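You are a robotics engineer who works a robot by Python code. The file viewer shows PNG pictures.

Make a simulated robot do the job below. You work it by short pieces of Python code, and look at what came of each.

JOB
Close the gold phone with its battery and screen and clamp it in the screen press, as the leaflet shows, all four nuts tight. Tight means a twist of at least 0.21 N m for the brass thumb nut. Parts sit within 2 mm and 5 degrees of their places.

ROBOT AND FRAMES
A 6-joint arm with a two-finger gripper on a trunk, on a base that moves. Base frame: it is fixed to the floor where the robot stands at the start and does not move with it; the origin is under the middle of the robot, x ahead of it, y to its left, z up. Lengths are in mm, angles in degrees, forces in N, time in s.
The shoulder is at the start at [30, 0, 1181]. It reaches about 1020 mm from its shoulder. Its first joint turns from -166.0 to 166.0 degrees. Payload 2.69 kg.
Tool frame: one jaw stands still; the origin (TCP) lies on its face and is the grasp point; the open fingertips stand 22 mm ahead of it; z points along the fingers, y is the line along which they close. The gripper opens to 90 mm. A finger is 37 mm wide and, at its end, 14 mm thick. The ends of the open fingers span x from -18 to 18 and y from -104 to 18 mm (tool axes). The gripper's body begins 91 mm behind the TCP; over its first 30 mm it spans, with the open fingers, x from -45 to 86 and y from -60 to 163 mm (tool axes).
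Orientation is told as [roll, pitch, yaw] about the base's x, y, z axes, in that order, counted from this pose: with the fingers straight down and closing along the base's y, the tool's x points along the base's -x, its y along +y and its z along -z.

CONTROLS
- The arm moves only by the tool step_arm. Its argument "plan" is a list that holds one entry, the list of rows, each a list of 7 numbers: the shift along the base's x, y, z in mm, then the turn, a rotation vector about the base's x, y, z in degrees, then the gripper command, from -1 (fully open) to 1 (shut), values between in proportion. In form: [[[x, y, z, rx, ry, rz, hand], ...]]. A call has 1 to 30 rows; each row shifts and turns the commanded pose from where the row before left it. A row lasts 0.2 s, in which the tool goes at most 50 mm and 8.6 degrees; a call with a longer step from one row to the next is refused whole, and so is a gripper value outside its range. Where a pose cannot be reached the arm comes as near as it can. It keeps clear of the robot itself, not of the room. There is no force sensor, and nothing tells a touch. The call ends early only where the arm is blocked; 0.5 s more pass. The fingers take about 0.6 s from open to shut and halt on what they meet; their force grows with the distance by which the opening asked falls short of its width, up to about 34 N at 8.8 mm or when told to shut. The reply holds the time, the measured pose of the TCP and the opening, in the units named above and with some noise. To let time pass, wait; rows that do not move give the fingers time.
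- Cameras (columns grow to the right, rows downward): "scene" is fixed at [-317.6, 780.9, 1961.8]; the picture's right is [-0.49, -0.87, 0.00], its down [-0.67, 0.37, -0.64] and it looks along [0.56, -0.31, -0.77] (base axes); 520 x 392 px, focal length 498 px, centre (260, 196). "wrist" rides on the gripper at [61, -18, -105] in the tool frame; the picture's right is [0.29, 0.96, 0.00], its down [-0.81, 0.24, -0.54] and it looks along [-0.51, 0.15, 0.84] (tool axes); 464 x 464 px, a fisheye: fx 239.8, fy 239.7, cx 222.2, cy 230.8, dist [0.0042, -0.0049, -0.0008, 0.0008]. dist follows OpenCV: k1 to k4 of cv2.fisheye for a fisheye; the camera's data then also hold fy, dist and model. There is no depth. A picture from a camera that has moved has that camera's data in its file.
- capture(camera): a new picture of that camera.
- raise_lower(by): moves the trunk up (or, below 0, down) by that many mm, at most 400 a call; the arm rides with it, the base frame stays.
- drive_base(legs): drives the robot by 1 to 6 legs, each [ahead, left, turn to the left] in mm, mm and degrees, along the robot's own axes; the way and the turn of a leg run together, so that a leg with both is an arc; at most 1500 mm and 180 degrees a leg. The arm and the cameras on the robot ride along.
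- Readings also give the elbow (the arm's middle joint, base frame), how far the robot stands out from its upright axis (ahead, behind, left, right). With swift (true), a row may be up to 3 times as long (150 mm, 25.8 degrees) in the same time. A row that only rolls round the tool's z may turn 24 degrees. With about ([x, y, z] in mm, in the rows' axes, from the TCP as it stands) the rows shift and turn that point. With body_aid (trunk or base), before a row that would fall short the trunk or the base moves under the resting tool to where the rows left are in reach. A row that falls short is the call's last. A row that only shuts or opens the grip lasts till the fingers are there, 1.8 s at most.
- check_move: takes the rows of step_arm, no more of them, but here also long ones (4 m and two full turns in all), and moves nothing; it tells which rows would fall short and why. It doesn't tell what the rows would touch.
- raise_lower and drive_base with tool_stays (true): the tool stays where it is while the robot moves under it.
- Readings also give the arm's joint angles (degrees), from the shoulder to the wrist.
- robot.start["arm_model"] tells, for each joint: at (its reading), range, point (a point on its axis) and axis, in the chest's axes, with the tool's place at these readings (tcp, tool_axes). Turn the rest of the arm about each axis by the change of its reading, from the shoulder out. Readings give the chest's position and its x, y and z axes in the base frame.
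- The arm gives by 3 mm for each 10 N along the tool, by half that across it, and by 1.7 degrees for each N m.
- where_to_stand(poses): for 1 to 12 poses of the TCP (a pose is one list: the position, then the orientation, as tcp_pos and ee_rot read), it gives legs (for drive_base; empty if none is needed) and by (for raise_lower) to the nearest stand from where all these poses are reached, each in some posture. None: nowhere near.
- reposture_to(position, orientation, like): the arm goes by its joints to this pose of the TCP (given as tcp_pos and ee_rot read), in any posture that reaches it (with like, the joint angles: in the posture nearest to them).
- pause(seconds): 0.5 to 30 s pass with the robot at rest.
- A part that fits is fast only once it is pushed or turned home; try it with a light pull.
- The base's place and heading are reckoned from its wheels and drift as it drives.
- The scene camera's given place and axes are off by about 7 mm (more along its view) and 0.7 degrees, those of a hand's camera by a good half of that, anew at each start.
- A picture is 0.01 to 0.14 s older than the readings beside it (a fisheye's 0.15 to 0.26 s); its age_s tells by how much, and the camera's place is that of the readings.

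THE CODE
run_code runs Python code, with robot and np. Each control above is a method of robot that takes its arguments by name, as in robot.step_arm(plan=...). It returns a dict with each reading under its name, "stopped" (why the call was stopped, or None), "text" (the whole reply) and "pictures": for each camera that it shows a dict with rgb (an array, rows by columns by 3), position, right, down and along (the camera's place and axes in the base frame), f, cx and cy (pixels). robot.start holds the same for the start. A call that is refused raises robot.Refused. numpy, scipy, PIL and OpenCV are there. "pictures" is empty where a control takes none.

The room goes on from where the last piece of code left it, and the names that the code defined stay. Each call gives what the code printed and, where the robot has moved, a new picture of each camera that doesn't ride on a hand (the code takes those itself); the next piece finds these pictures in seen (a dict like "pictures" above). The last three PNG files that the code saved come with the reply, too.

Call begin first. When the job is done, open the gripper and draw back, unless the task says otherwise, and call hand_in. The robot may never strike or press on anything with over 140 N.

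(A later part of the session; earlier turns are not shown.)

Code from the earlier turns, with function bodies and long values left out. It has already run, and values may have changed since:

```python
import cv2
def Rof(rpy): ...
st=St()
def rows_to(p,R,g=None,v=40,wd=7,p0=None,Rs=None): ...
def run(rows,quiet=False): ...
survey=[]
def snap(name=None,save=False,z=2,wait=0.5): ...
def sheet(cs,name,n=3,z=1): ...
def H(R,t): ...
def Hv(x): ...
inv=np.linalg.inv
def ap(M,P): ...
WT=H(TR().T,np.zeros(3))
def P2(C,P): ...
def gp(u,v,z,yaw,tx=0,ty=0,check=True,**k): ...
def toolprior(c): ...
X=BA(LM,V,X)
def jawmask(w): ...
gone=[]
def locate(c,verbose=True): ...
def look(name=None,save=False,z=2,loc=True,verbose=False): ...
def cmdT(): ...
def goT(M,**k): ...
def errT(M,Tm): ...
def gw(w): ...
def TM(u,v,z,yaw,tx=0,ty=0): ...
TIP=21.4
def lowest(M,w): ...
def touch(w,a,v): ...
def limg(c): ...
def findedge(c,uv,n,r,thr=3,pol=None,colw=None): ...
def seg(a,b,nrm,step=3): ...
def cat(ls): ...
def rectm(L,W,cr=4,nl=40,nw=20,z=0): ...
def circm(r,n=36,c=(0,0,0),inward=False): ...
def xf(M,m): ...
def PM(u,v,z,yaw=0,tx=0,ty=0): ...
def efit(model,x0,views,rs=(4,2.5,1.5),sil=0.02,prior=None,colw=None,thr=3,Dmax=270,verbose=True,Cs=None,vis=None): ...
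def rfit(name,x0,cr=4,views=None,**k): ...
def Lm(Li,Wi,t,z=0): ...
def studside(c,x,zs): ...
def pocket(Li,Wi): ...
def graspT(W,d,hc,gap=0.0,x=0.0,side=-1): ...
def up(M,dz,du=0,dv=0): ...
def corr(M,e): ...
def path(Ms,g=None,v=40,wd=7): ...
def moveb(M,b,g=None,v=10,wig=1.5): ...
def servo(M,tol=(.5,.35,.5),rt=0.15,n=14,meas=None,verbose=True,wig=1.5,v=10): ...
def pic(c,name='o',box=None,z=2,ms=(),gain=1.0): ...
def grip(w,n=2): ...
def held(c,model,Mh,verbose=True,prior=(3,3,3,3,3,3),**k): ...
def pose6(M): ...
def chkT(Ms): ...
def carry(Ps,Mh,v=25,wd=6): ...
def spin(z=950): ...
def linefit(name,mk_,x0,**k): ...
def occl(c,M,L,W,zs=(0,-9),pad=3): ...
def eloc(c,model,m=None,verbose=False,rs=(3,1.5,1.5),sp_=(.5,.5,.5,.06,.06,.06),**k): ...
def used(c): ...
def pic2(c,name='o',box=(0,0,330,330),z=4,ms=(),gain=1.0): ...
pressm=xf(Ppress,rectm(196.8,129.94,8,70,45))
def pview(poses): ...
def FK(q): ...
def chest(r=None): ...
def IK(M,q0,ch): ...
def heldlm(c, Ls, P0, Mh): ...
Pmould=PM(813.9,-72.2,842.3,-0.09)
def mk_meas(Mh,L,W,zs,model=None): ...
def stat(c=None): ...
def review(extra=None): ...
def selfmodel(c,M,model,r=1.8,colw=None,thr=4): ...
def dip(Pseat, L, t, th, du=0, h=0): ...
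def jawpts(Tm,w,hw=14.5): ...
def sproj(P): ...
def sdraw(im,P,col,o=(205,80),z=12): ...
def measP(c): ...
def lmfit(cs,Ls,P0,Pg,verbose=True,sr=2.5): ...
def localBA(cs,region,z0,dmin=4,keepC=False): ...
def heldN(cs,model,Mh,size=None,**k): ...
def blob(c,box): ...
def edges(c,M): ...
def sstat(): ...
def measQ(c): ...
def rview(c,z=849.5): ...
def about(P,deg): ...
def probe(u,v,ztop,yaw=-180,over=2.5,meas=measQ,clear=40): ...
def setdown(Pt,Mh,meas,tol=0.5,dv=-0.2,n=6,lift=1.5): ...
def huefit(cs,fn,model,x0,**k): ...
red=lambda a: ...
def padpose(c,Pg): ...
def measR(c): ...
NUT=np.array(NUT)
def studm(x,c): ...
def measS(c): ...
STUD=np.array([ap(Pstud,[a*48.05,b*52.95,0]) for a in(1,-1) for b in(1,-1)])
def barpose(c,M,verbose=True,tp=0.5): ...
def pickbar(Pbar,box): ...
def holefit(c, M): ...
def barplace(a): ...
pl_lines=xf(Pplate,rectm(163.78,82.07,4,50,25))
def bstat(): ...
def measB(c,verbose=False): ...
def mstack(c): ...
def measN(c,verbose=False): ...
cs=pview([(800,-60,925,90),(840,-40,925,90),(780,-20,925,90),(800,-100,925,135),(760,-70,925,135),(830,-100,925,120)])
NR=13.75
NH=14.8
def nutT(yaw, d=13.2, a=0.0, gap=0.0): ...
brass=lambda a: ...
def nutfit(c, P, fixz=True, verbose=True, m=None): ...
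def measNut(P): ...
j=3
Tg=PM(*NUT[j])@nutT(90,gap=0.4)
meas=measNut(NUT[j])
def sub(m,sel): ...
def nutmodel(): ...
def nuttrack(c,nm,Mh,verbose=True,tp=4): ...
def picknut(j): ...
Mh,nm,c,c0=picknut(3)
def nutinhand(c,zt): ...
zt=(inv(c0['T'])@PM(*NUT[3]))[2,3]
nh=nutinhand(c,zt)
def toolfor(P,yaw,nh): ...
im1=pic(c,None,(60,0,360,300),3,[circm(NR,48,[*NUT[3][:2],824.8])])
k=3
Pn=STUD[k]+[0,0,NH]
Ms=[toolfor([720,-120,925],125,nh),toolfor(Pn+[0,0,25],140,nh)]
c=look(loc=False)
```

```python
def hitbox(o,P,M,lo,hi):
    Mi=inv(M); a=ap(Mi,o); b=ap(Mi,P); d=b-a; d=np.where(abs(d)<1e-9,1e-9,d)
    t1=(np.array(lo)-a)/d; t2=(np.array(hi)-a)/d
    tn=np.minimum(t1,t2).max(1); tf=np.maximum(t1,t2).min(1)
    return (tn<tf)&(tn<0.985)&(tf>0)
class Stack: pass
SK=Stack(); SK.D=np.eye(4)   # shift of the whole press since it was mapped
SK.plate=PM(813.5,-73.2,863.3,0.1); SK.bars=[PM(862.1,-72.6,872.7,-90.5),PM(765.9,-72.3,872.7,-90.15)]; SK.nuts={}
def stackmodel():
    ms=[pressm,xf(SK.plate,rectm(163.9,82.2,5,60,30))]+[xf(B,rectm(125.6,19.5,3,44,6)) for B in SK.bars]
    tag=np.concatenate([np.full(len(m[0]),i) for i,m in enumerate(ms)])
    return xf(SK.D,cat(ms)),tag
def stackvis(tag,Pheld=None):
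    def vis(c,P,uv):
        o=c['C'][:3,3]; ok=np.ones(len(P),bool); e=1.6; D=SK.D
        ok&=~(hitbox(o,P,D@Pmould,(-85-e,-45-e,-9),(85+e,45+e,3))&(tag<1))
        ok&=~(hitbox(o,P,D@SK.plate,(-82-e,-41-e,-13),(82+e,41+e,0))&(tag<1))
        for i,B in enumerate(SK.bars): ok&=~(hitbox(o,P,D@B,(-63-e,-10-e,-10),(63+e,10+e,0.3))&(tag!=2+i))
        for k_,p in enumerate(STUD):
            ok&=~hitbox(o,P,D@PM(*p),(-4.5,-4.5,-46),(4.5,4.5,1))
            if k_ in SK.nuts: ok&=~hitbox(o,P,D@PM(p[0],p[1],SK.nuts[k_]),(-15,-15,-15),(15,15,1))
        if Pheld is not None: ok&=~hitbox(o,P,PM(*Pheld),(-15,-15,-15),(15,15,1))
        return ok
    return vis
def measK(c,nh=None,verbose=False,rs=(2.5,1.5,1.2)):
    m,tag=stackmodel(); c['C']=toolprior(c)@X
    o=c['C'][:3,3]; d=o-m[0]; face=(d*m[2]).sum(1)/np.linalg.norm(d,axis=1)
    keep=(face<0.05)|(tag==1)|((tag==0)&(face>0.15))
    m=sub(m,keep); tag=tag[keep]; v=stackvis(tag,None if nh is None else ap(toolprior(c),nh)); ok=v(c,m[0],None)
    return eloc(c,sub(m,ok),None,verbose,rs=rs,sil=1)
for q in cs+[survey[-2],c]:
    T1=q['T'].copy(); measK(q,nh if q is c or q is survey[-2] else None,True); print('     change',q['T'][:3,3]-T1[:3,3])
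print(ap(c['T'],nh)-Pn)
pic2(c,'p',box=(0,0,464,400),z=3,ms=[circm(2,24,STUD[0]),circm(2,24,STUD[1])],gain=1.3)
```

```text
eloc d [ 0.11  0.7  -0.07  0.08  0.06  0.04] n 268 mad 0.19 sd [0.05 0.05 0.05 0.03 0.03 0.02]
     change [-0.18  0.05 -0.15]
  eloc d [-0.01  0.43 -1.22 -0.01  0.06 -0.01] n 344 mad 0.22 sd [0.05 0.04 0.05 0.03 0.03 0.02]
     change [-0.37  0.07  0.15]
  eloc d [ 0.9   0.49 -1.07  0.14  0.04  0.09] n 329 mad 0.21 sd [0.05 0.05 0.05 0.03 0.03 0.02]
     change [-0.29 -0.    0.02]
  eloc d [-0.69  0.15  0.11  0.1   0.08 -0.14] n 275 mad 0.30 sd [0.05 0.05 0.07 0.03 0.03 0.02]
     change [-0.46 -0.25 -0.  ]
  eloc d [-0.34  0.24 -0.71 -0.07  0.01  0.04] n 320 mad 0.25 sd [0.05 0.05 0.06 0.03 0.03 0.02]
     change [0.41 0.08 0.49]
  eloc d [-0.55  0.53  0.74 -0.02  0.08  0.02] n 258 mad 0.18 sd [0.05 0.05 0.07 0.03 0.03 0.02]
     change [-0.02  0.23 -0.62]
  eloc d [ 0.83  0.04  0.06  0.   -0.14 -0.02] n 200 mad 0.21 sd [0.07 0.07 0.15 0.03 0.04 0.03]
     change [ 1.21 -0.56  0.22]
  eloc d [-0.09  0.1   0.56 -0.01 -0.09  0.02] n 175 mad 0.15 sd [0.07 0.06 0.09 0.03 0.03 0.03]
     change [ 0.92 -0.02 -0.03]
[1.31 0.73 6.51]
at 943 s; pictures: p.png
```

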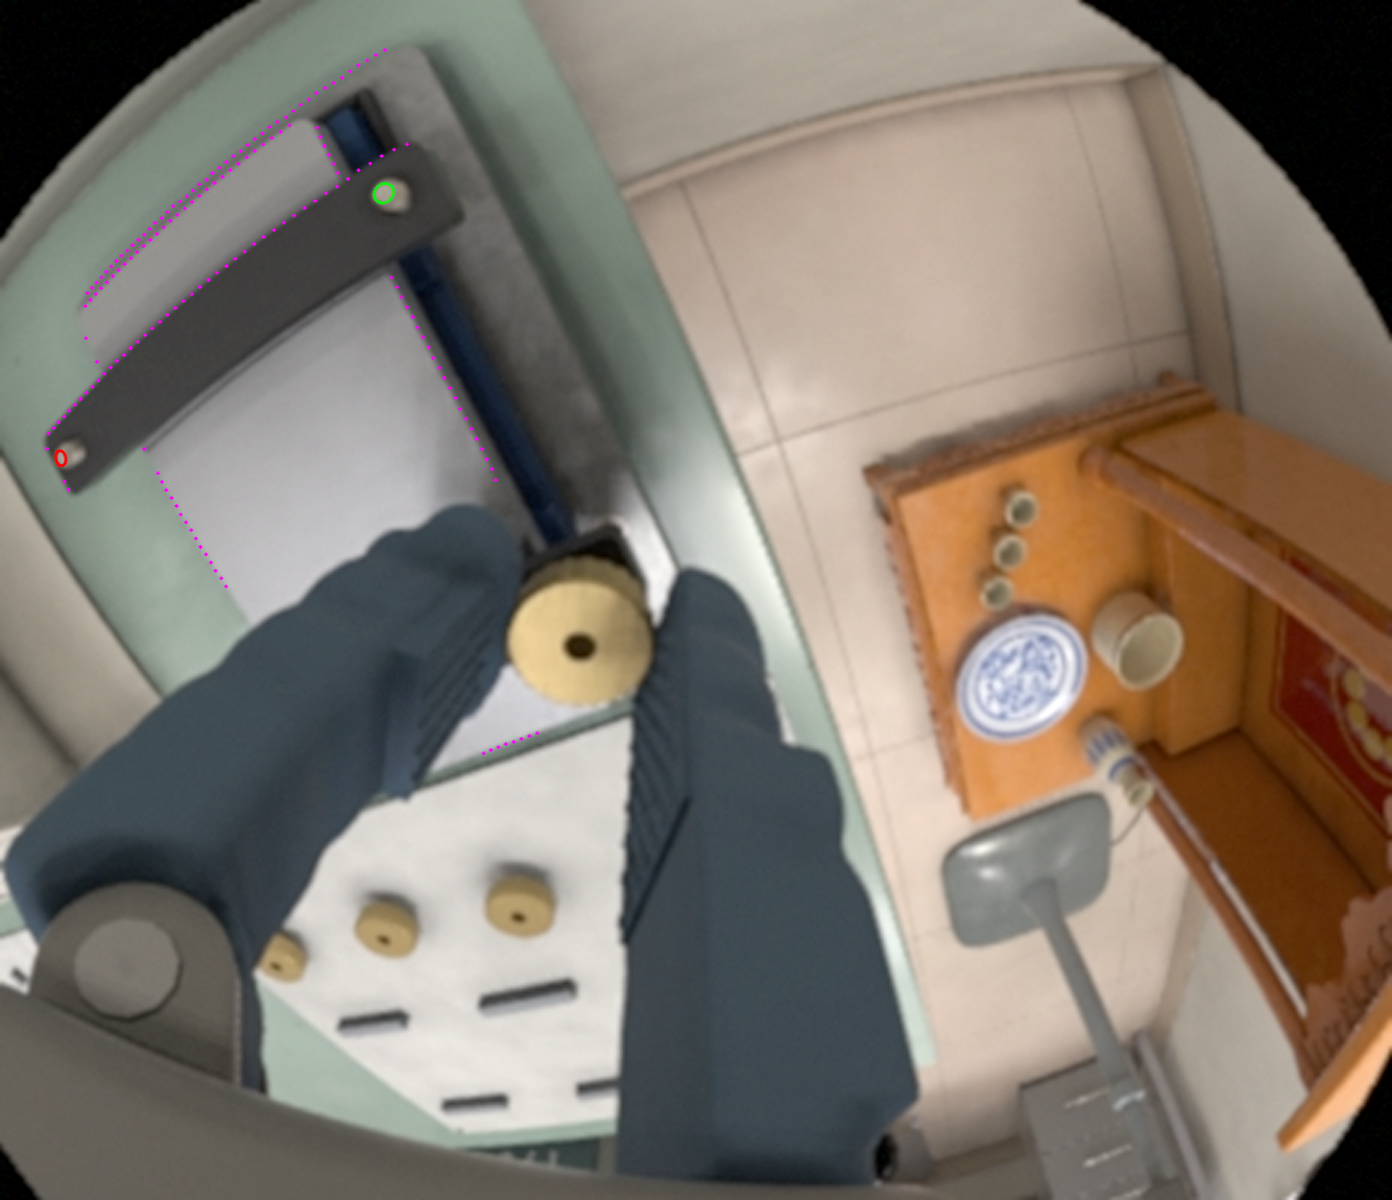

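```python
def studseen(k,yaw,nh,n=3,back=20):
    Pn=ap(SK.D,STUD[k])+[0,0,NH]; M=toolfor(Pn+[0,0,4],yaw,nh); M=up(M,0,*(-back*M[:2,0])); out=[];ims=[]
    for i in range(n):
        moveb(up(M,i%2),st.b,v=8); c=look(loc=False); measK(c,nh); st.b=st.b+0.5*(errT(c['T'],cmdT())-st.b)
        p=ap(SK.D,STUD[k]); d=dict(c); d['m']=np.ones((464,464),np.uint8)
        x=efit(lambda x: circm(x[2],24,(x[0],x[1],p[2])),[p[0],p[1],2.1],[d],colw=(-.33,-.33,-.33),sil=1,rs=(2.5,1.5,1.2),thr=4,prior=(2,2,.15),verbose=False)
        out.append(x); print('  stud',x-[p[0],p[1],0],len(efit.e),np.median(abs(efit.e)).round(2),'prior d',(toolprior(c)[:3,3]-c['T'][:3,3]))
        u=P2(c['C'],p).astype(int); ims.append(pic(c,None,(u[0]-25,u[1]-25,u[0]+25,u[1]+25),10,[circm(x[2],24,(x[0],x[1],p[2]))],gain=1.3))
    sheet(ims,'p',3)
    return np.r_[np.mean(out,0)[:2],p[2]]
Sk=studseen(3,140,nh); print(Sk)
```

```text
stud [-0.43  0.6   2.51] 12 0.21 prior d [ 0.13  0.31 -0.67]
  stud [-0.1   0.28  2.75] 14 0.21 prior d [ 0.23  1.05 -0.52]
  stud [-0.19 -0.51  3.12] 15 0.25 prior d [-0.45 -0.13 -0.94]
[ 765.67 -125.49  879.7 ]
at 947 s; pictures: scene, p.png
```

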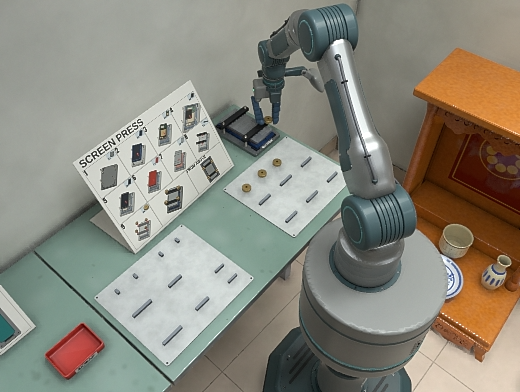

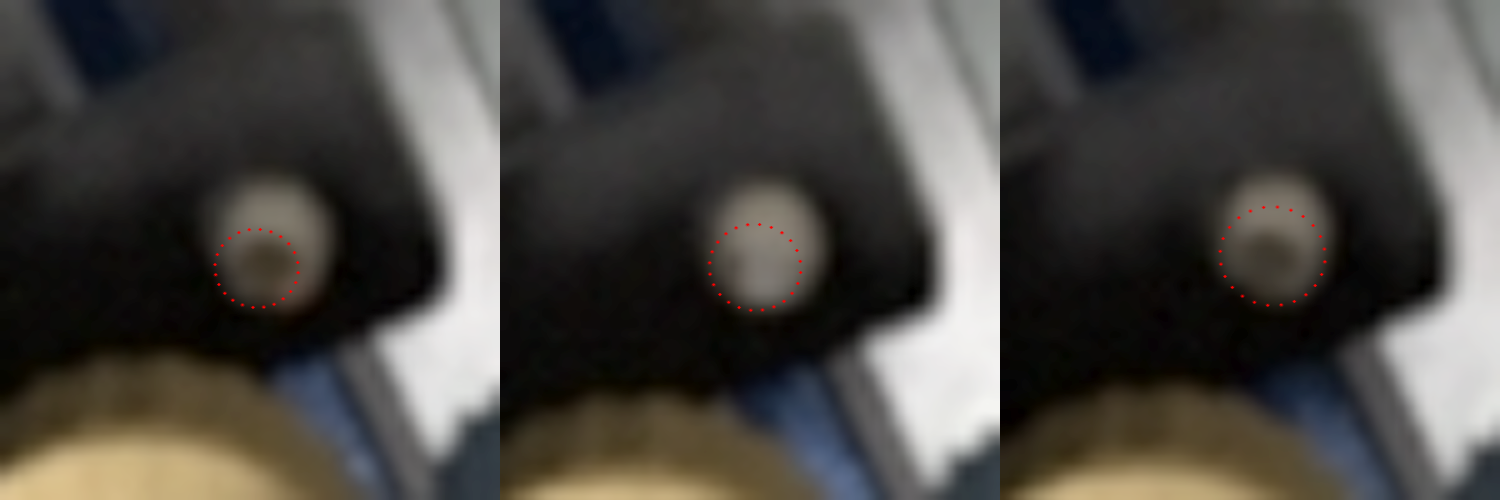

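```python
import inspect
c=look(loc=False); measK(c,nh,True); print(pose6(c['T']),c['w'],c['q'])
print(ap(c['T'],nh))
pic(c,'a',None,2,gain=1.3)
u=P2(c['C'],STUD[3]).astype(int); pic(c,'b',(u[0]-70,u[1]-70,u[0]+110,u[1]+70),6,[circm(3,24,tuple(STUD[3]))],gain=1.3)
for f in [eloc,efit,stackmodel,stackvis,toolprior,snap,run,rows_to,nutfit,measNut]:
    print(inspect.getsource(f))
```

```text
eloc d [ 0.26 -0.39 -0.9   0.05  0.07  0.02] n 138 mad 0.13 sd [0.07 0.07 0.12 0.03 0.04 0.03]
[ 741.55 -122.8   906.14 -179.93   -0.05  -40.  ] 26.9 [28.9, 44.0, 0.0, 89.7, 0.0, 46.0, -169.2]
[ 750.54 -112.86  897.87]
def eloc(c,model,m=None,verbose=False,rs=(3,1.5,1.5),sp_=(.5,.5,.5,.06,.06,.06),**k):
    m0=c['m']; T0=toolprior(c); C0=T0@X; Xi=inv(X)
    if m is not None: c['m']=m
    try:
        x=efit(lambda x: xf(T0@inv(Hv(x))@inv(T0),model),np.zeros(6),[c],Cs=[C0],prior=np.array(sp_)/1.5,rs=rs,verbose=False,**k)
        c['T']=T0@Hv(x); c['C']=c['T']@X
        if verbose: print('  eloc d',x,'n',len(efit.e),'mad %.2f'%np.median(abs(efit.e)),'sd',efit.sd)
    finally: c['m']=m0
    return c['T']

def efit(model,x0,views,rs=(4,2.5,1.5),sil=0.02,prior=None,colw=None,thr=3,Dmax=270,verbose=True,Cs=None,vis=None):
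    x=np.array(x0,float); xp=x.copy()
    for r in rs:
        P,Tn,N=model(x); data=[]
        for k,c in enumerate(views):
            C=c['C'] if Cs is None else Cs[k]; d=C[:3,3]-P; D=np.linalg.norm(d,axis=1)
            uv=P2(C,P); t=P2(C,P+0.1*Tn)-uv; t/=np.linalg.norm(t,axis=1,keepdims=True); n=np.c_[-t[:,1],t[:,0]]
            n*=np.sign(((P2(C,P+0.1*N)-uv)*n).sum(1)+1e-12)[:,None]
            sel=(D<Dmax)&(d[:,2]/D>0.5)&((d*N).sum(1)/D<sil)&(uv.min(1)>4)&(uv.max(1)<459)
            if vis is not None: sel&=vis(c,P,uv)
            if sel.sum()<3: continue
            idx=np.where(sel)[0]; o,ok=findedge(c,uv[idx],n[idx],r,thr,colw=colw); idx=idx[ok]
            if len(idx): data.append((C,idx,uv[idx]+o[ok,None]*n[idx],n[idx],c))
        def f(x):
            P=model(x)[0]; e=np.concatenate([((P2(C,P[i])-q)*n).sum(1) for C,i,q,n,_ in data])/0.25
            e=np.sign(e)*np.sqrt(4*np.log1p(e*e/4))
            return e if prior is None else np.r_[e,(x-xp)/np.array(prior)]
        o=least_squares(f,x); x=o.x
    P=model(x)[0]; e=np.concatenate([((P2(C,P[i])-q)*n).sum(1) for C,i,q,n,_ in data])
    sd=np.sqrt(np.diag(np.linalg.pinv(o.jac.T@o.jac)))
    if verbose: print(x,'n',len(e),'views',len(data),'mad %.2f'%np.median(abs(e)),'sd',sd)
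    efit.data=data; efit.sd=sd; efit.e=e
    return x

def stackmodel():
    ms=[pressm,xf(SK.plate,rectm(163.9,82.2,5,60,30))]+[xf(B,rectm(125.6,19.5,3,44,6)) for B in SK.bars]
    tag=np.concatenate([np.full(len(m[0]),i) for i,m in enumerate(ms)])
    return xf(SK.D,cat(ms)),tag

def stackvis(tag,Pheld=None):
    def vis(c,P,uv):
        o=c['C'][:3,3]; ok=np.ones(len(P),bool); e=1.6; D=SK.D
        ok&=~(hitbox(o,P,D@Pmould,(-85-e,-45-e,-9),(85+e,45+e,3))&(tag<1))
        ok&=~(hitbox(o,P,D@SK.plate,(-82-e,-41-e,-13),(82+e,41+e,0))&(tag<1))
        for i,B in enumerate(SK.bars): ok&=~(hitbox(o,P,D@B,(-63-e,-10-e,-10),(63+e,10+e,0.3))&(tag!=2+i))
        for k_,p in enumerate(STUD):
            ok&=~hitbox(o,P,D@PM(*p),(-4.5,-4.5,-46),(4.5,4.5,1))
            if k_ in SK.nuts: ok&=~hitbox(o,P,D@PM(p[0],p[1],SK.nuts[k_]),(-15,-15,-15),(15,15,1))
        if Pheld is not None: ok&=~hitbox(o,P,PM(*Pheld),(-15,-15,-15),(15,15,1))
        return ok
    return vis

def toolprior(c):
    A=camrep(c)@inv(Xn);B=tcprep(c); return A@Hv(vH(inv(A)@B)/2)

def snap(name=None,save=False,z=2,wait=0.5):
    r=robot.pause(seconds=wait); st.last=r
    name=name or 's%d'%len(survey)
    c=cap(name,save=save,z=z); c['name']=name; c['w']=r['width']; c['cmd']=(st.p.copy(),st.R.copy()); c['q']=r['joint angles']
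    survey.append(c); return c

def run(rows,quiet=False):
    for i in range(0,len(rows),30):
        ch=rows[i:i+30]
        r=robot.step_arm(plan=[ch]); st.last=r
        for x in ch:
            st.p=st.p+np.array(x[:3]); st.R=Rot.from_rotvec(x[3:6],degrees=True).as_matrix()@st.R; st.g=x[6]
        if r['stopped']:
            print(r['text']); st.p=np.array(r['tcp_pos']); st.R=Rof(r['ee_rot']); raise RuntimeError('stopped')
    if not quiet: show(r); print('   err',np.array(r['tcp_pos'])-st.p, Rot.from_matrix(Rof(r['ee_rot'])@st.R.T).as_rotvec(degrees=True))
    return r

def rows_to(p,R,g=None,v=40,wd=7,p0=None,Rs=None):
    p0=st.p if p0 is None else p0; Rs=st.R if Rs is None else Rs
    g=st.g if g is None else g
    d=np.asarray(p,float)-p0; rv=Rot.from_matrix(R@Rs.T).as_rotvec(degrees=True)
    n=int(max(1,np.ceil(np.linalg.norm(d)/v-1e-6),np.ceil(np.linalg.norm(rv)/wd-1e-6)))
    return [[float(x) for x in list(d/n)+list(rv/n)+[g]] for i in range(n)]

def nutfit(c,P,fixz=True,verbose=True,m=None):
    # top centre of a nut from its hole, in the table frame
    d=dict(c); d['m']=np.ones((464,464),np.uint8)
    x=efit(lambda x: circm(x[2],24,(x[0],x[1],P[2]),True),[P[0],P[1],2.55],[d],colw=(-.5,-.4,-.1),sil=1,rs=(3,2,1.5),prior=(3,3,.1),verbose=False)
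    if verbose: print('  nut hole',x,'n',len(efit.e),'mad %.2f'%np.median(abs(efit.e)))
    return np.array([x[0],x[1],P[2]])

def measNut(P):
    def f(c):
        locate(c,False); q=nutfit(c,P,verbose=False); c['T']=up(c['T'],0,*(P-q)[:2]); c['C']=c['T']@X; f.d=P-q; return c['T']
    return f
at 947 s; pictures: scene, a.png, b.png
```

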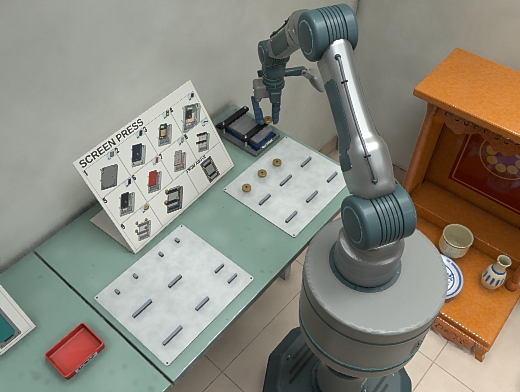

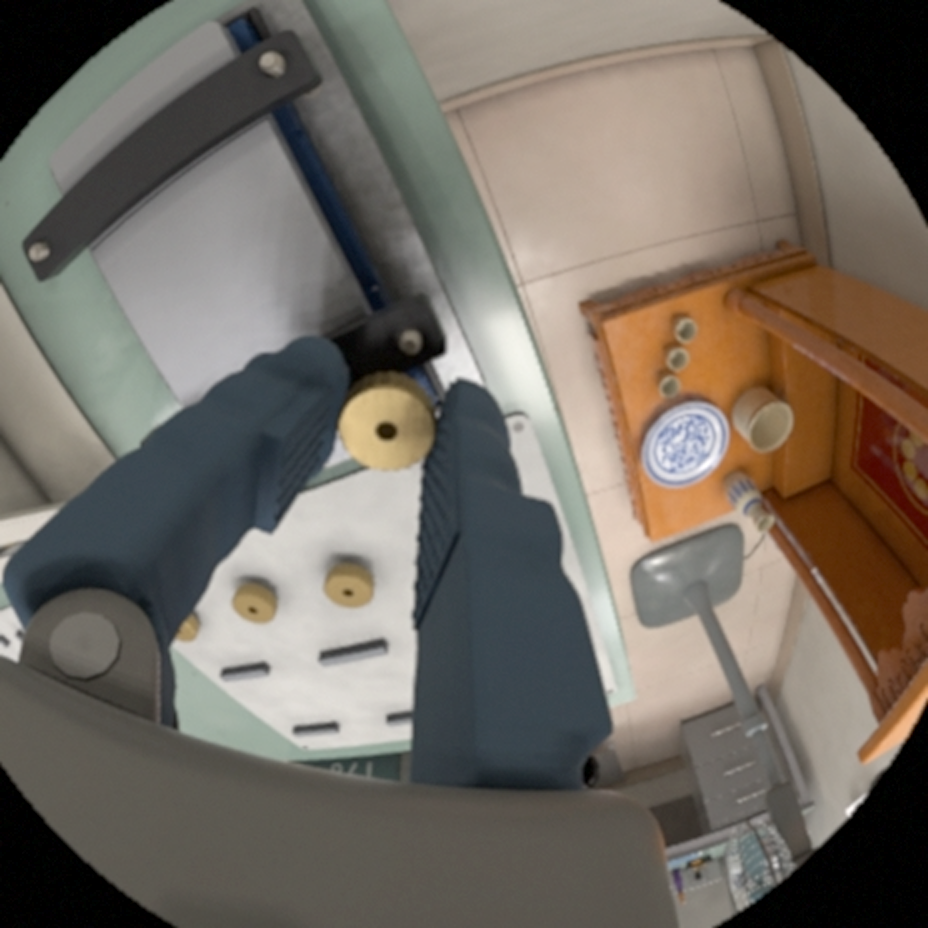

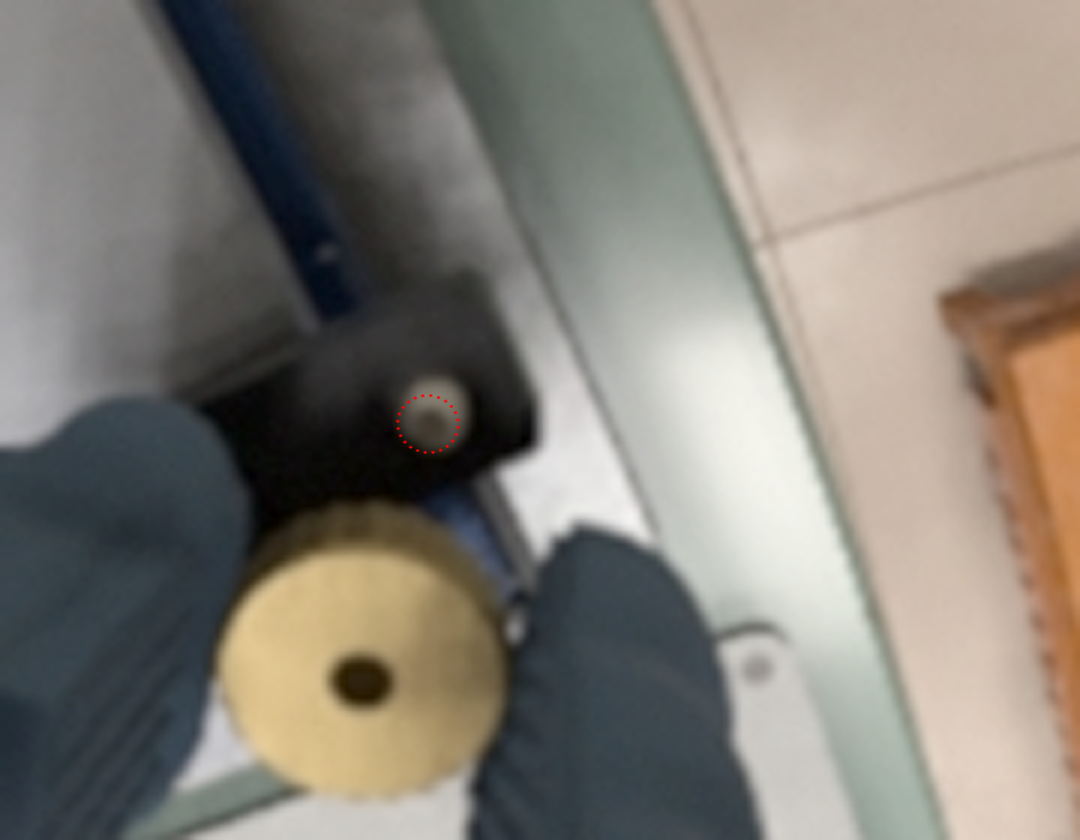

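```python
def repT(): 
    return WT@H(Rof(st.last['ee_rot']),np.array(st.last['tcp_pos']))
cal=[]
ims=[]
moveb(toolfor(Pn+[0,0,5],140,nh),st.b,v=8)
for yaw in [140,110,80,50,20,50,80,110,140]:
    M=toolfor(Pn+[0,0,5],yaw,nh)
    y0=pose6(cmdT())[5]%360
    path([corr(toolfor(Pn+[0,0,5],y,nh),-st.b) for y in np.linspace(cal[-1][0] if cal else 140,yaw,6)[1:]],wd=8)
    c=look(loc=False); Tp=toolprior(c); measK(c,nh)
    e=errT(c['T'],cmdT()); er=errT(repT(),cmdT())
    print(yaw,'nut',ap(c['T'],nh)-Pn,'b',e,'rep-cmd',er,'n',len(efit.e),c['q'][-1])
    cal.append((yaw,e,er,ap(c['T'],nh)-Pn))
    if len(ims)<5: ims.append(pic(c,None,(0,0,330,330),1.8,gain=1.3))
sheet(ims,'p',3)
```

```text
140 nut [0.07 0.61 2.89] b [ 1.31  2.42 -3.46  0.06 -0.19 -0.21] rep-cmd [ 1.93  1.21 -2.63 -0.   -0.27 -0.18] n 185 -169.5
110 nut [0.22 0.19 4.12] b [ 1.49  1.96 -2.21  0.1  -0.13 -0.06] rep-cmd [ 2.11  2.77 -3.23  0.02 -0.05  0.02] n 224 -139.4
80 nut [-1.01  0.9   5.13] b [ 0.24  2.73 -1.21 -0.23 -0.16 -0.13] rep-cmd [ 0.93  2.75 -0.93 -0.18 -0.14  0.02] n 133 -108.4
50 nut [-0.07  0.08  4.62] b [ 1.23  1.86 -1.62  0.02  0.35 -0.03] rep-cmd [ 1.02  2.51 -2.23  0.01  0.37  0.12] n 101 -77.8
20 nut [0.19 0.59 4.61] b [ 1.43  2.4  -1.74 -0.05  0.05  0.  ] rep-cmd [ 1.68  2.25 -2.23  0.02 -0.05  0.02] n 130 -47.5
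50 nut [-1.13 -0.32  4.61] b [ 0.16  1.5  -1.69 -0.11  0.13 -0.16] rep-cmd [-0.08  2.18 -2.03 -0.11  0.08 -0.08] n 105 -77.7
80 nut [0.29 0.11 4.87] b [ 1.58  1.98 -1.42 -0.14  0.05 -0.36] rep-cmd [ 2.55  0.84 -2.23 -0.15  0.06 -0.28] n 138 -108.2
110 nut [0.14 0.01 5.15] b [ 1.41  1.87 -1.12 -0.02  0.07 -0.44] rep-cmd [ 2.34  1.71 -0.33 -0.14  0.11 -0.38] n 226 -138.7
140 nut [0.96 1.12 4.41] b [ 2.19  2.96 -1.92 -0.05 -0.16 -0.31] rep-cmd [ 1.72  3.44 -1.13 -0.08 -0.2  -0.28] n 174 -169.2
at 965 s; pictures: scene, p.png
```

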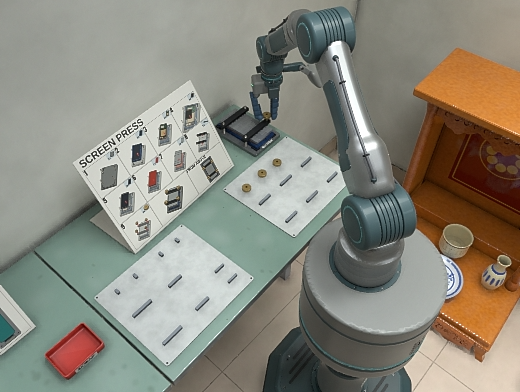

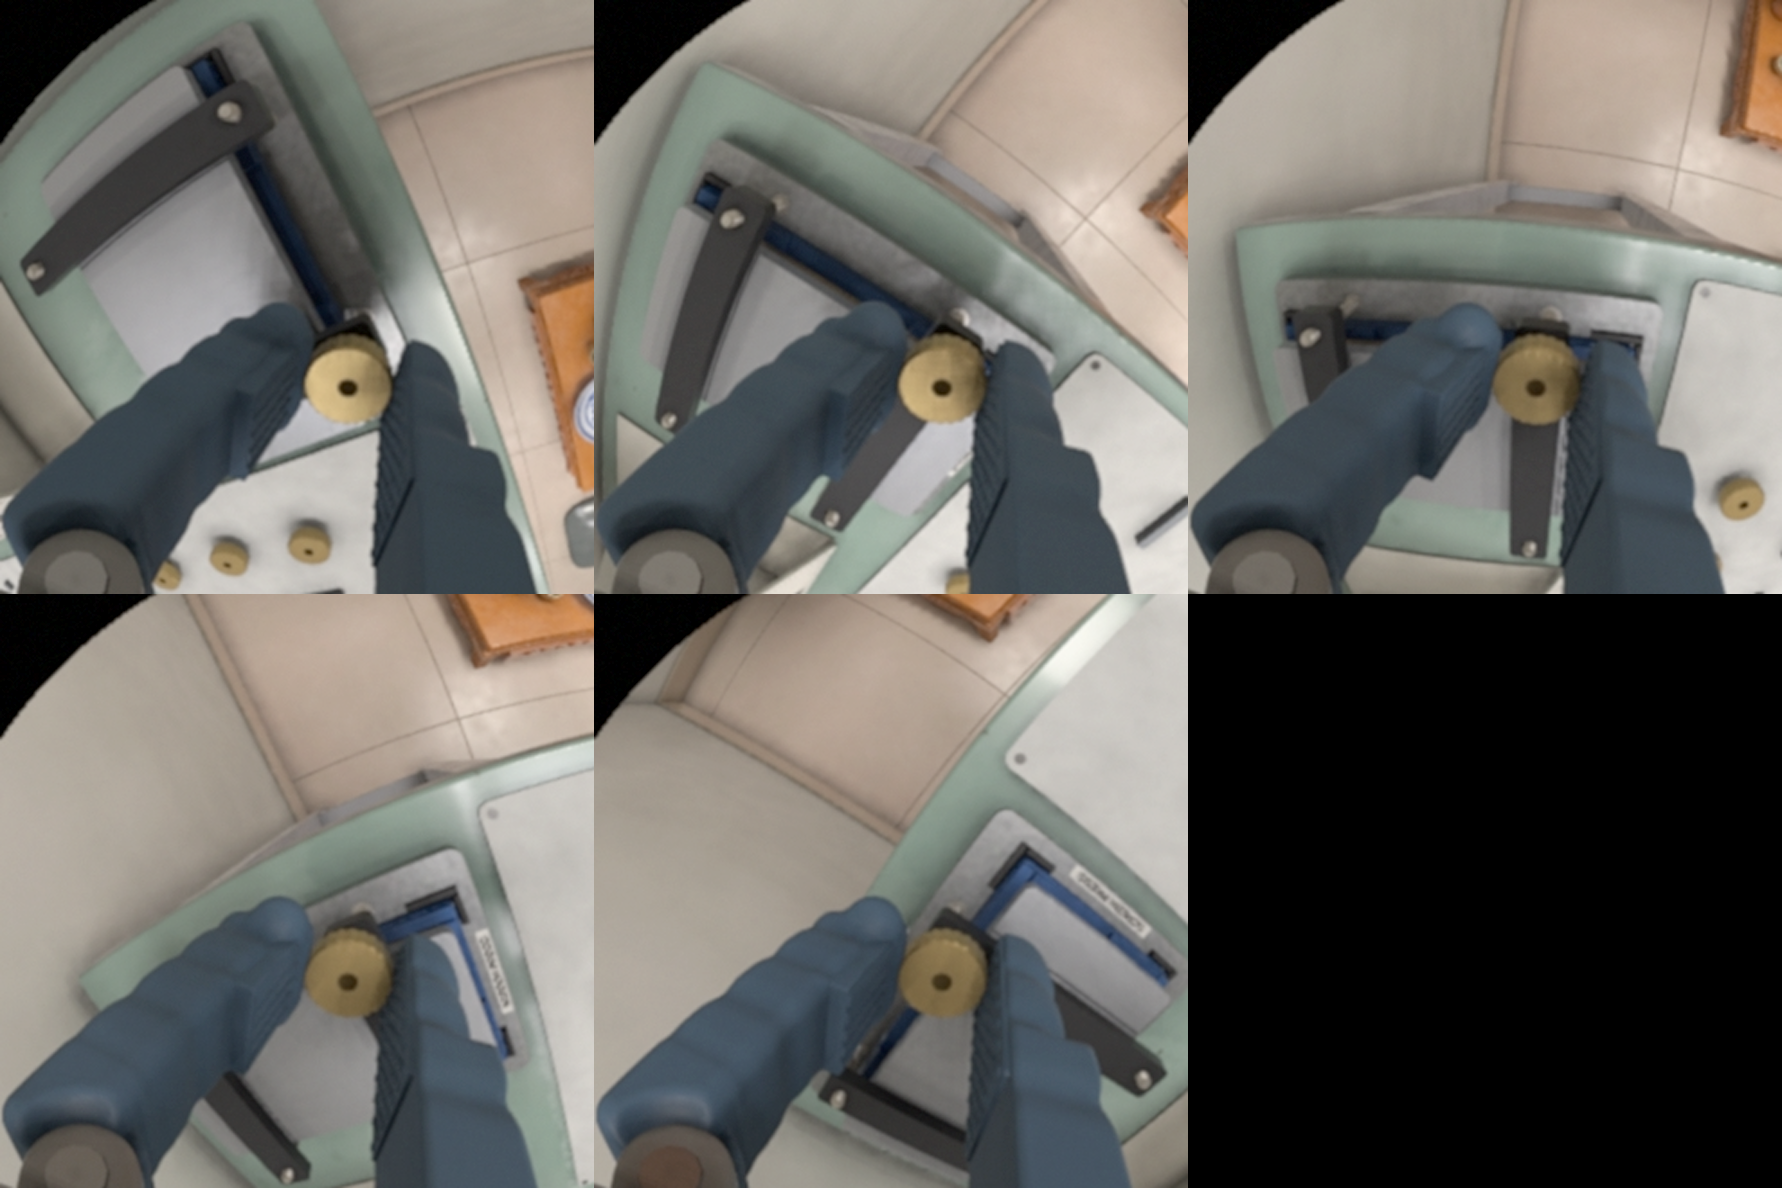

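```python
st.b=np.mean([x[1] for x in cal],0); print(st.b)
mK=lambda c: measK(c,nh)
c=servo(toolfor(Pn+[0,0,1.5],140,nh),tol=(.35,.35,.7),rt=.3,meas=mK,n=12)
ims=[]
for dz in [-1.2,-1.2,-1.2,-1.2]:
    path([up(cmdT(),dz)],v=3); c=look(loc=False); measK(c,nh); n2=nutinhand(c,zt)
    print('cmd',(ap(corr(cmdT(),st.b),nh)-Pn),'nut',ap(c['T'],nh)-Pn,'inhand',n2-nh,'rot',(errT(repT(),cmdT()))[3:],'rep z',(errT(repT(),cmdT())-st.b)[2].round(2),c['w'])
    ims.append(pic(c,None,(130,120,260,260),3.5,gain=1.3))
sheet(ims,'p',4)
```

```text
[ 1.23  2.19 -1.82 -0.05  0.   -0.19]
servo it 12 err [-0.24 -0.81 -1.97  0.01  0.01 -0.28] bias [ 1.9   2.18 -3.26  0.06 -0.07 -0.4 ] w 26.9
cmd [-0.16 -0.72 -1.37] nut [ 0.06 -0.87 -1.01] inhand [0.04 0.05 0.  ] rot [-0.01 -0.16 -0.37] rep z -0.21 26.9
cmd [-0.16 -0.72 -2.57] nut [ 0.55 -0.49 -1.06] inhand [0.04 0.1  0.  ] rot [ 0.04  0.06 -0.37] rep z 1.69 26.9
cmd [-0.16 -0.72 -3.77] nut [ 0.4  -0.17 -3.3 ] inhand [-0.11 -0.05  0.  ] rot [-0.03  0.12 -0.37] rep z 0.79 26.9
cmd [-0.16 -0.72 -4.97] nut [ 0.44 -0.17 -3.32] inhand [-0.11 -0.04  0.  ] rot [-0.03  0.12 -0.37] rep z 1.99 26.9
at 982 s; pictures: scene, p.png
```

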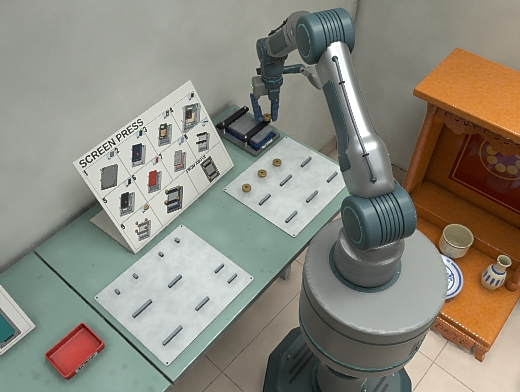

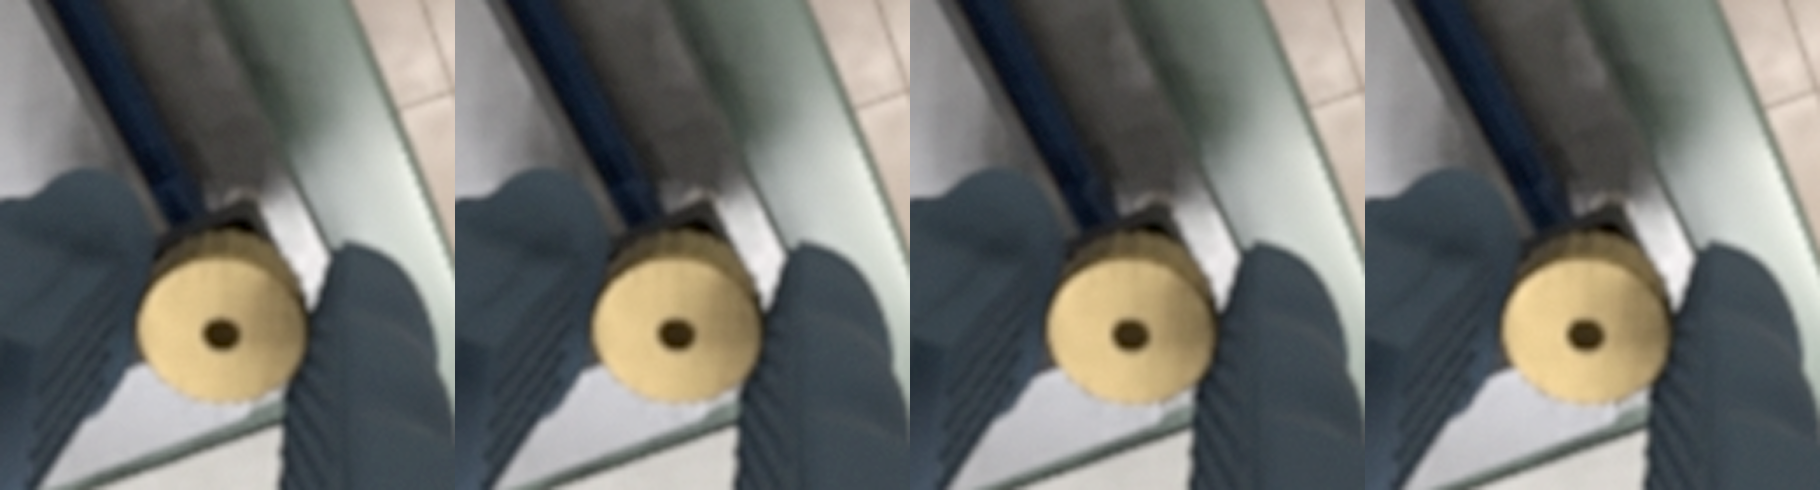

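```python
st.b=np.mean([x[1] for x in cal],0)
def rep(tag=''):
    c=look(loc=False); measK(c,nh); n2=nutinhand(c,zt)
    print(tag,'cmd',(ap(corr(cmdT(),st.b),nh)-Pn),'nut',ap(c['T'],nh)-Pn,'inhand',(n2-nh)[:2],'rot',(errT(repT(),cmdT()))[3:],'rep z',(errT(repT(),cmdT())-st.b)[2].round(2),c['w'])
    return c
ims=[]
c=rep()
for dz in [-1.5]:
    path([up(cmdT(),dz)],v=3); c=rep()
    ims.append(pic(c,None,(130,120,260,260),3.5,gain=1.3))
sheet(ims,'p',4)
```

```text
cmd [-0.89 -0.69 -3.56] nut [ 0.43 -0.16 -3.31] inhand [-0.11 -0.04] rot [-0.1   0.04 -0.37] rep z 0.55 26.9
 cmd [-0.89 -0.69 -5.06] nut [ 0.38 -0.19 -3.29] inhand [-0.13 -0.05] rot [-0.02 -0.02 -0.37] rep z 1.95 27.0
at 983 s; pictures: scene, p.png
```

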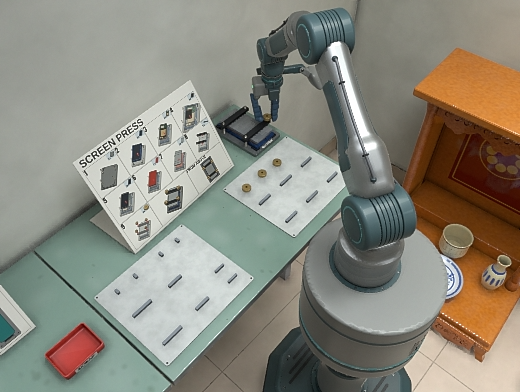

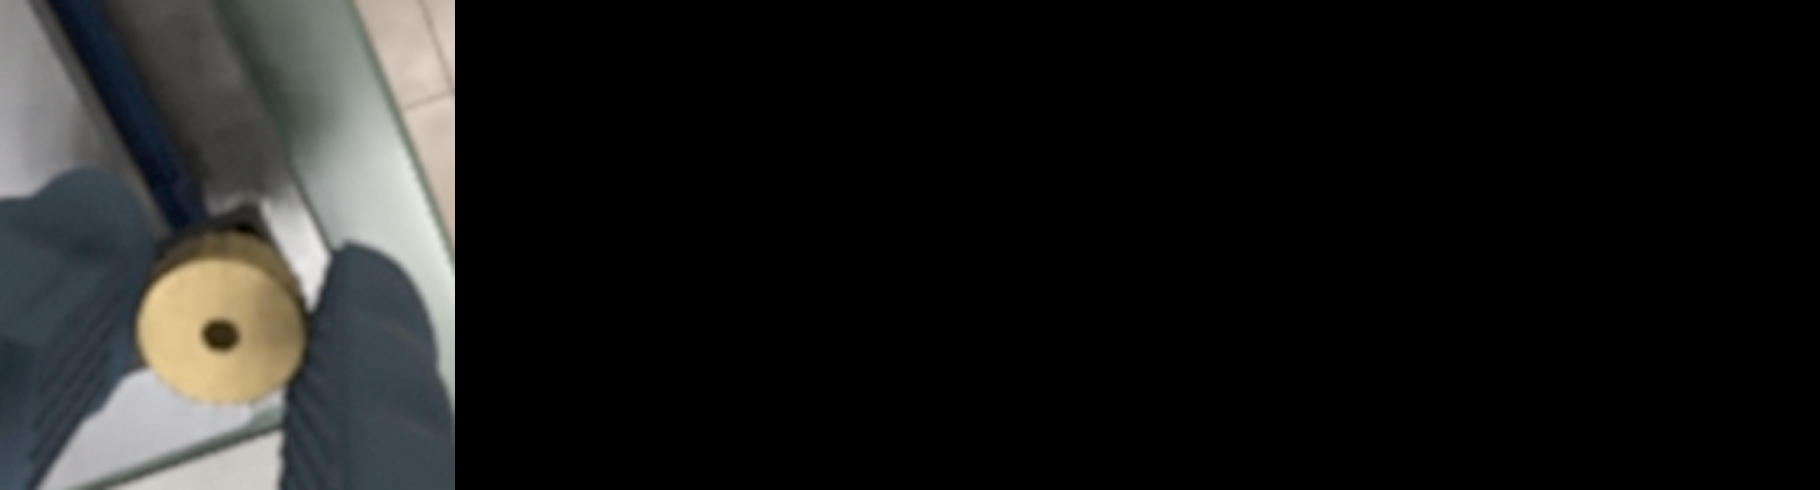

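```python
Pc=Pn+[0.25,-0.1,-4.5]
def arc(P,y0,y1,nh,b=None,step=7.0,g=None,dz=0):
    b=st.b if b is None else b
    n=int(np.ceil(abs(y1-y0)/step))
    return path([corr(toolfor(P+np.array([0,0,dz*f]),y0+(y1-y0)*f,nh),-b) for f in np.linspace(0,1,n+1)[1:]],wd=8.5,g=g)
ims=[];y=140
for y1 in [125,100,75,50,20]:
    arc(Pc,y,y1,nh); y=y1; c=rep(str(y1))
    ims.append(pic(c,None,(110,100,280,270),2.2,gain=1.3))
    if errT(repT(),cmdT())[5]>0.6: print('lag!'); break
sheet(ims,'p',5)
```

```text
125 cmd [ 0.25 -0.1  -4.5 ] nut [ 0.25 -0.27 -3.2 ] inhand [-0.19 -0.04] rot [ 0.04 -0.3  -0.19] rep z 2.32 26.8
100 cmd [ 0.25 -0.1  -4.5 ] nut [-0.24 -0.34 -2.89] inhand [-0.28  0.01] rot [-0.21 -0.23  0.01] rep z 1.42 26.8
75 cmd [ 0.25 -0.1  -4.5 ] nut [-1.01 -0.31 -2.71] inhand [-0.39 -0.03] rot [ 0.02 -0.12 -0.19] rep z 1.22 26.8
50 cmd [ 0.25 -0.1  -4.5 ] nut [-1.   -0.12 -2.99] inhand [-0.4   0.01] rot [-0.21  0.27 -0.19] rep z 1.82 26.8
20 cmd [ 0.25 -0.1  -4.5 ] nut [ 1.71  2.44 -5.14] inhand [-0.33 -0.09] rot [-0.3   0.12 -0.29] rep z 1.12 26.5
at 991 s; pictures: scene, p.png
```

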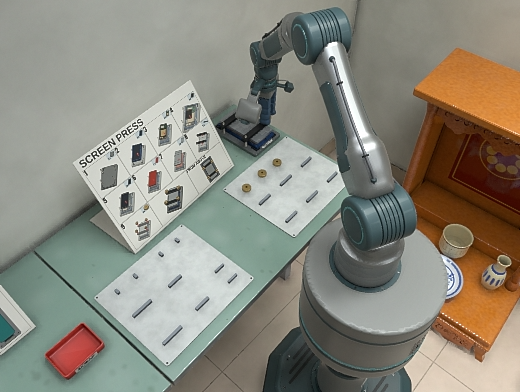

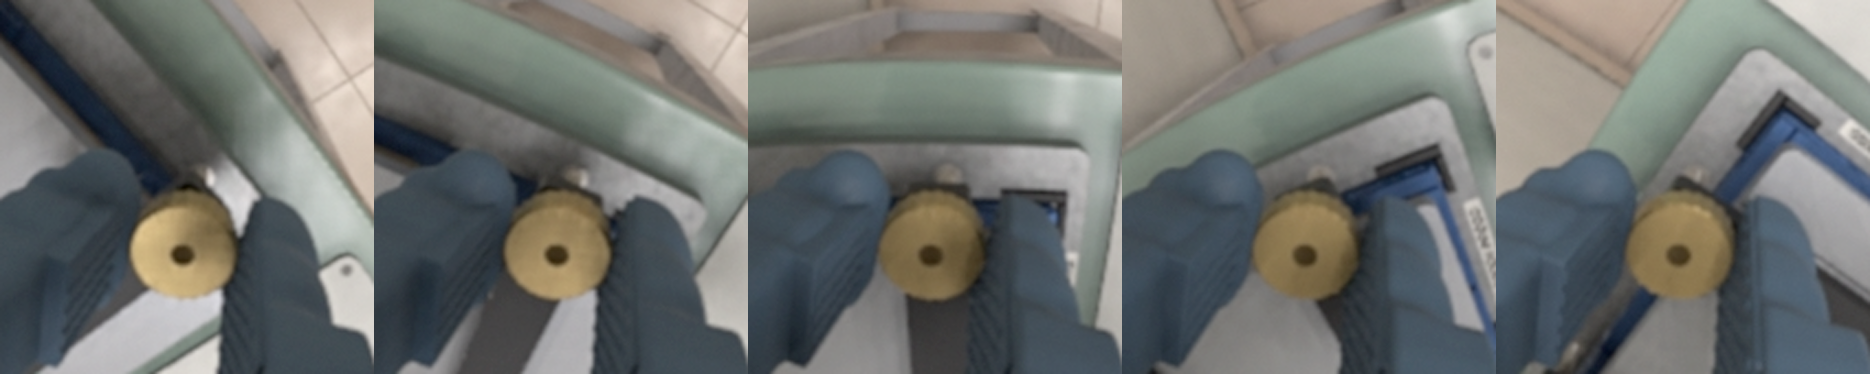

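```python
c=look(loc=False); Tp=toolprior(c); print('prior nut',ap(Tp,nh)-Pn)
m,tag=stackmodel()
a=pic(c,None,(0,60,400,400),2.4,[m],gain=1.3)
measK(c,nh,True); print(ap(c['T'],nh)-Pn)
b=pic(c,None,(0,60,400,400),2.4,[m],gain=1.3)
sheet([a,b],'p',2)
```

```text
prior nut [ 0.02 -0.04 -3.54]
  eloc d [-1.52 -0.17  1.29 -0.02  0.05  0.03] n 102 mad 0.18 sd [0.06 0.07 0.1  0.04 0.04 0.04]
[ 1.49  0.3  -4.84]
at 992 s; pictures: scene, p.png
```

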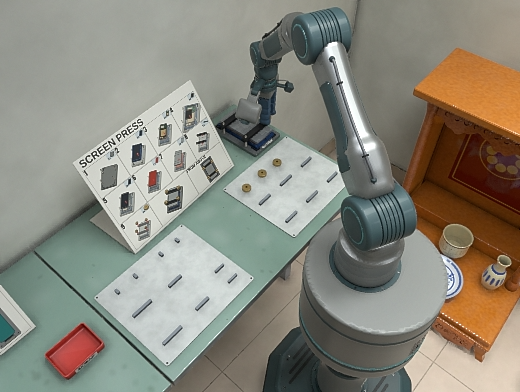

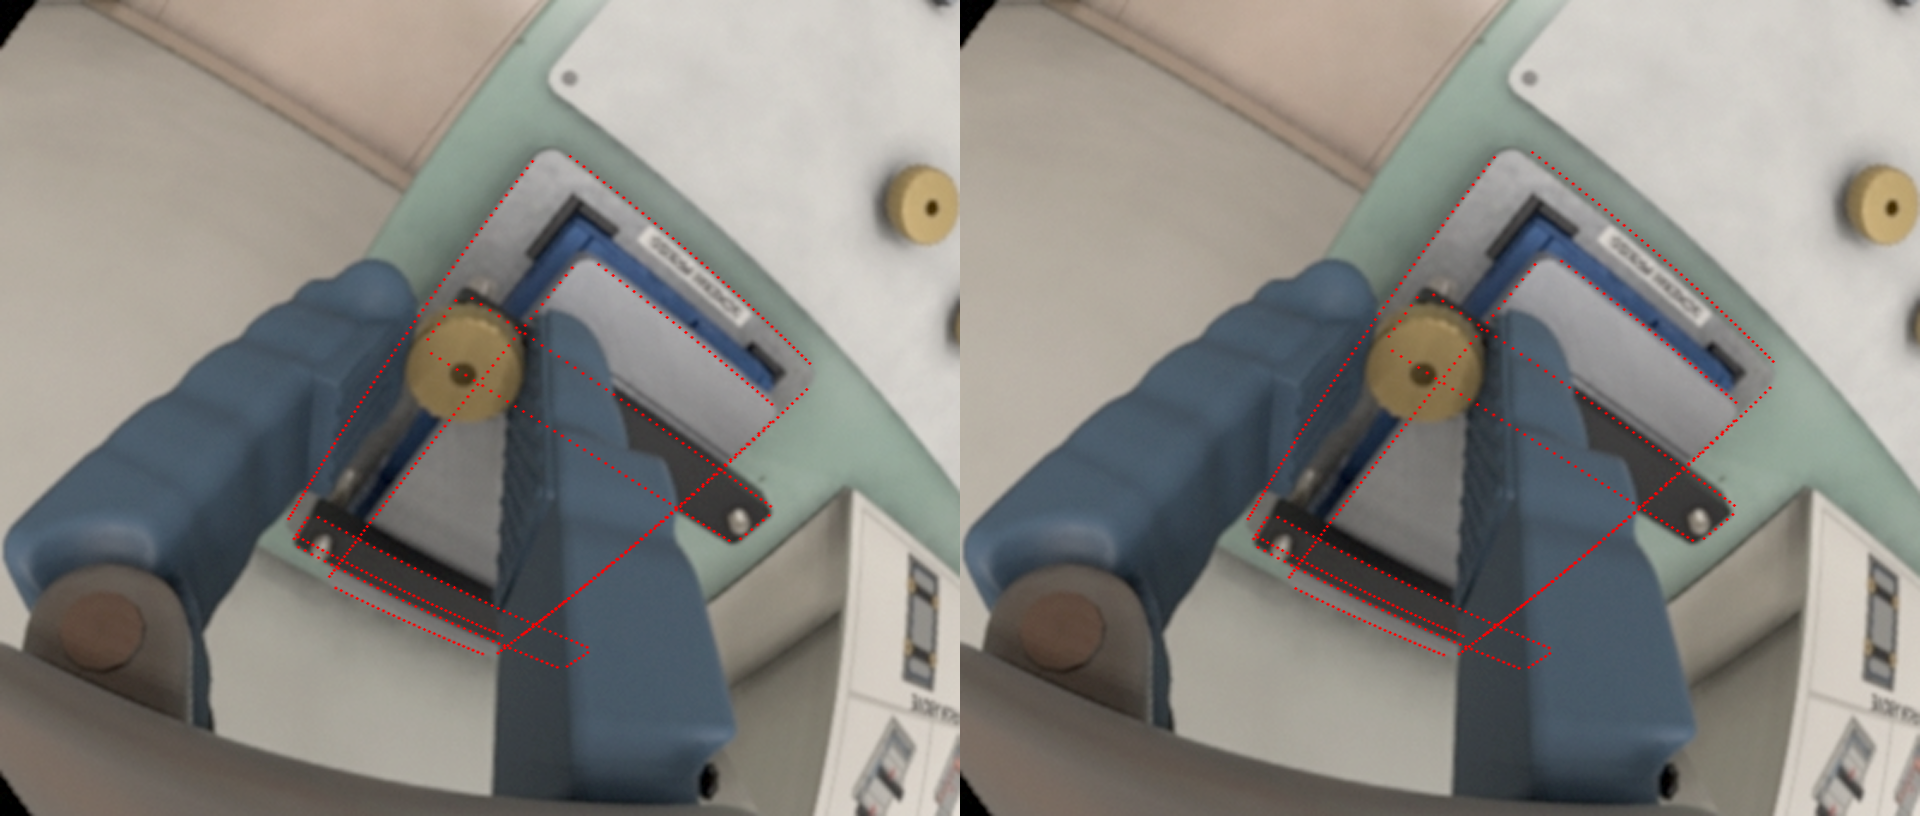

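```python
NH0=np.array([0.,-13.4,8.3])
def nhg(gap=0,d=13.1): return np.array([0.,-13.4-gap,TIP-d])
AX={3:np.array([765.95,-125.7])}
def nutz(c,k,z0,verbose=False):
    # height of nut k's top from its hole, taking it to be on the stud's axis; second value: sideways miss
    q=nutfit(c,np.r_[AX[k],z0],verbose=False); o=c['C'][:3,3]; r=(q-o)/(q-o)[2]; e=AX[k]-q[:2]
    dz=(e@r[:2])/(r[:2]@r[:2]); return z0+dz, np.cross(r[:2],e)/np.linalg.norm(r[:2])
zt3=891.0
P=np.r_[AX[3],zt3]
path([corr(toolfor(P,20,nh),-st.b)],v=3)
grip(35,3)
path([corr(toolfor(P,20,nhg(3)),-st.b)],v=3)
c=look(loc=False); a=pic(c,None,(110,100,280,270),3,gain=1.3); print(c['w'])
arc(P,20,140,nhg(3),step=8)
SK.nuts={3:zt3}
for i in range(2):
    c=look(loc=False); measK(c,None,True); print(nutz(c,3,zt3),ap(inv(c['T']),P))
b=pic(c,None,(110,100,280,270),3,[circm(13.75,40,tuple(P))],gain=1.3)
sheet([a,b],'p',2)
```

```text
34.8
  eloc d [-0.01  0.34 -0.09  0.1   0.   -0.  ] n 197 mad 0.18 sd [0.06 0.05 0.06 0.03 0.03 0.02]
(np.float64(890.663491503016), np.float64(-0.234212265927134)) [ -0.98 -15.57   6.86]
  eloc d [-0.    0.38 -0.15  0.1   0.01  0.03] n 191 mad 0.16 sd [0.06 0.05 0.07 0.03 0.03 0.02]
(np.float64(890.6208525104333), np.float64(-0.2563080566182173)) [ -0.98 -15.56   6.92]
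at 999 s; pictures: scene, p.png
```

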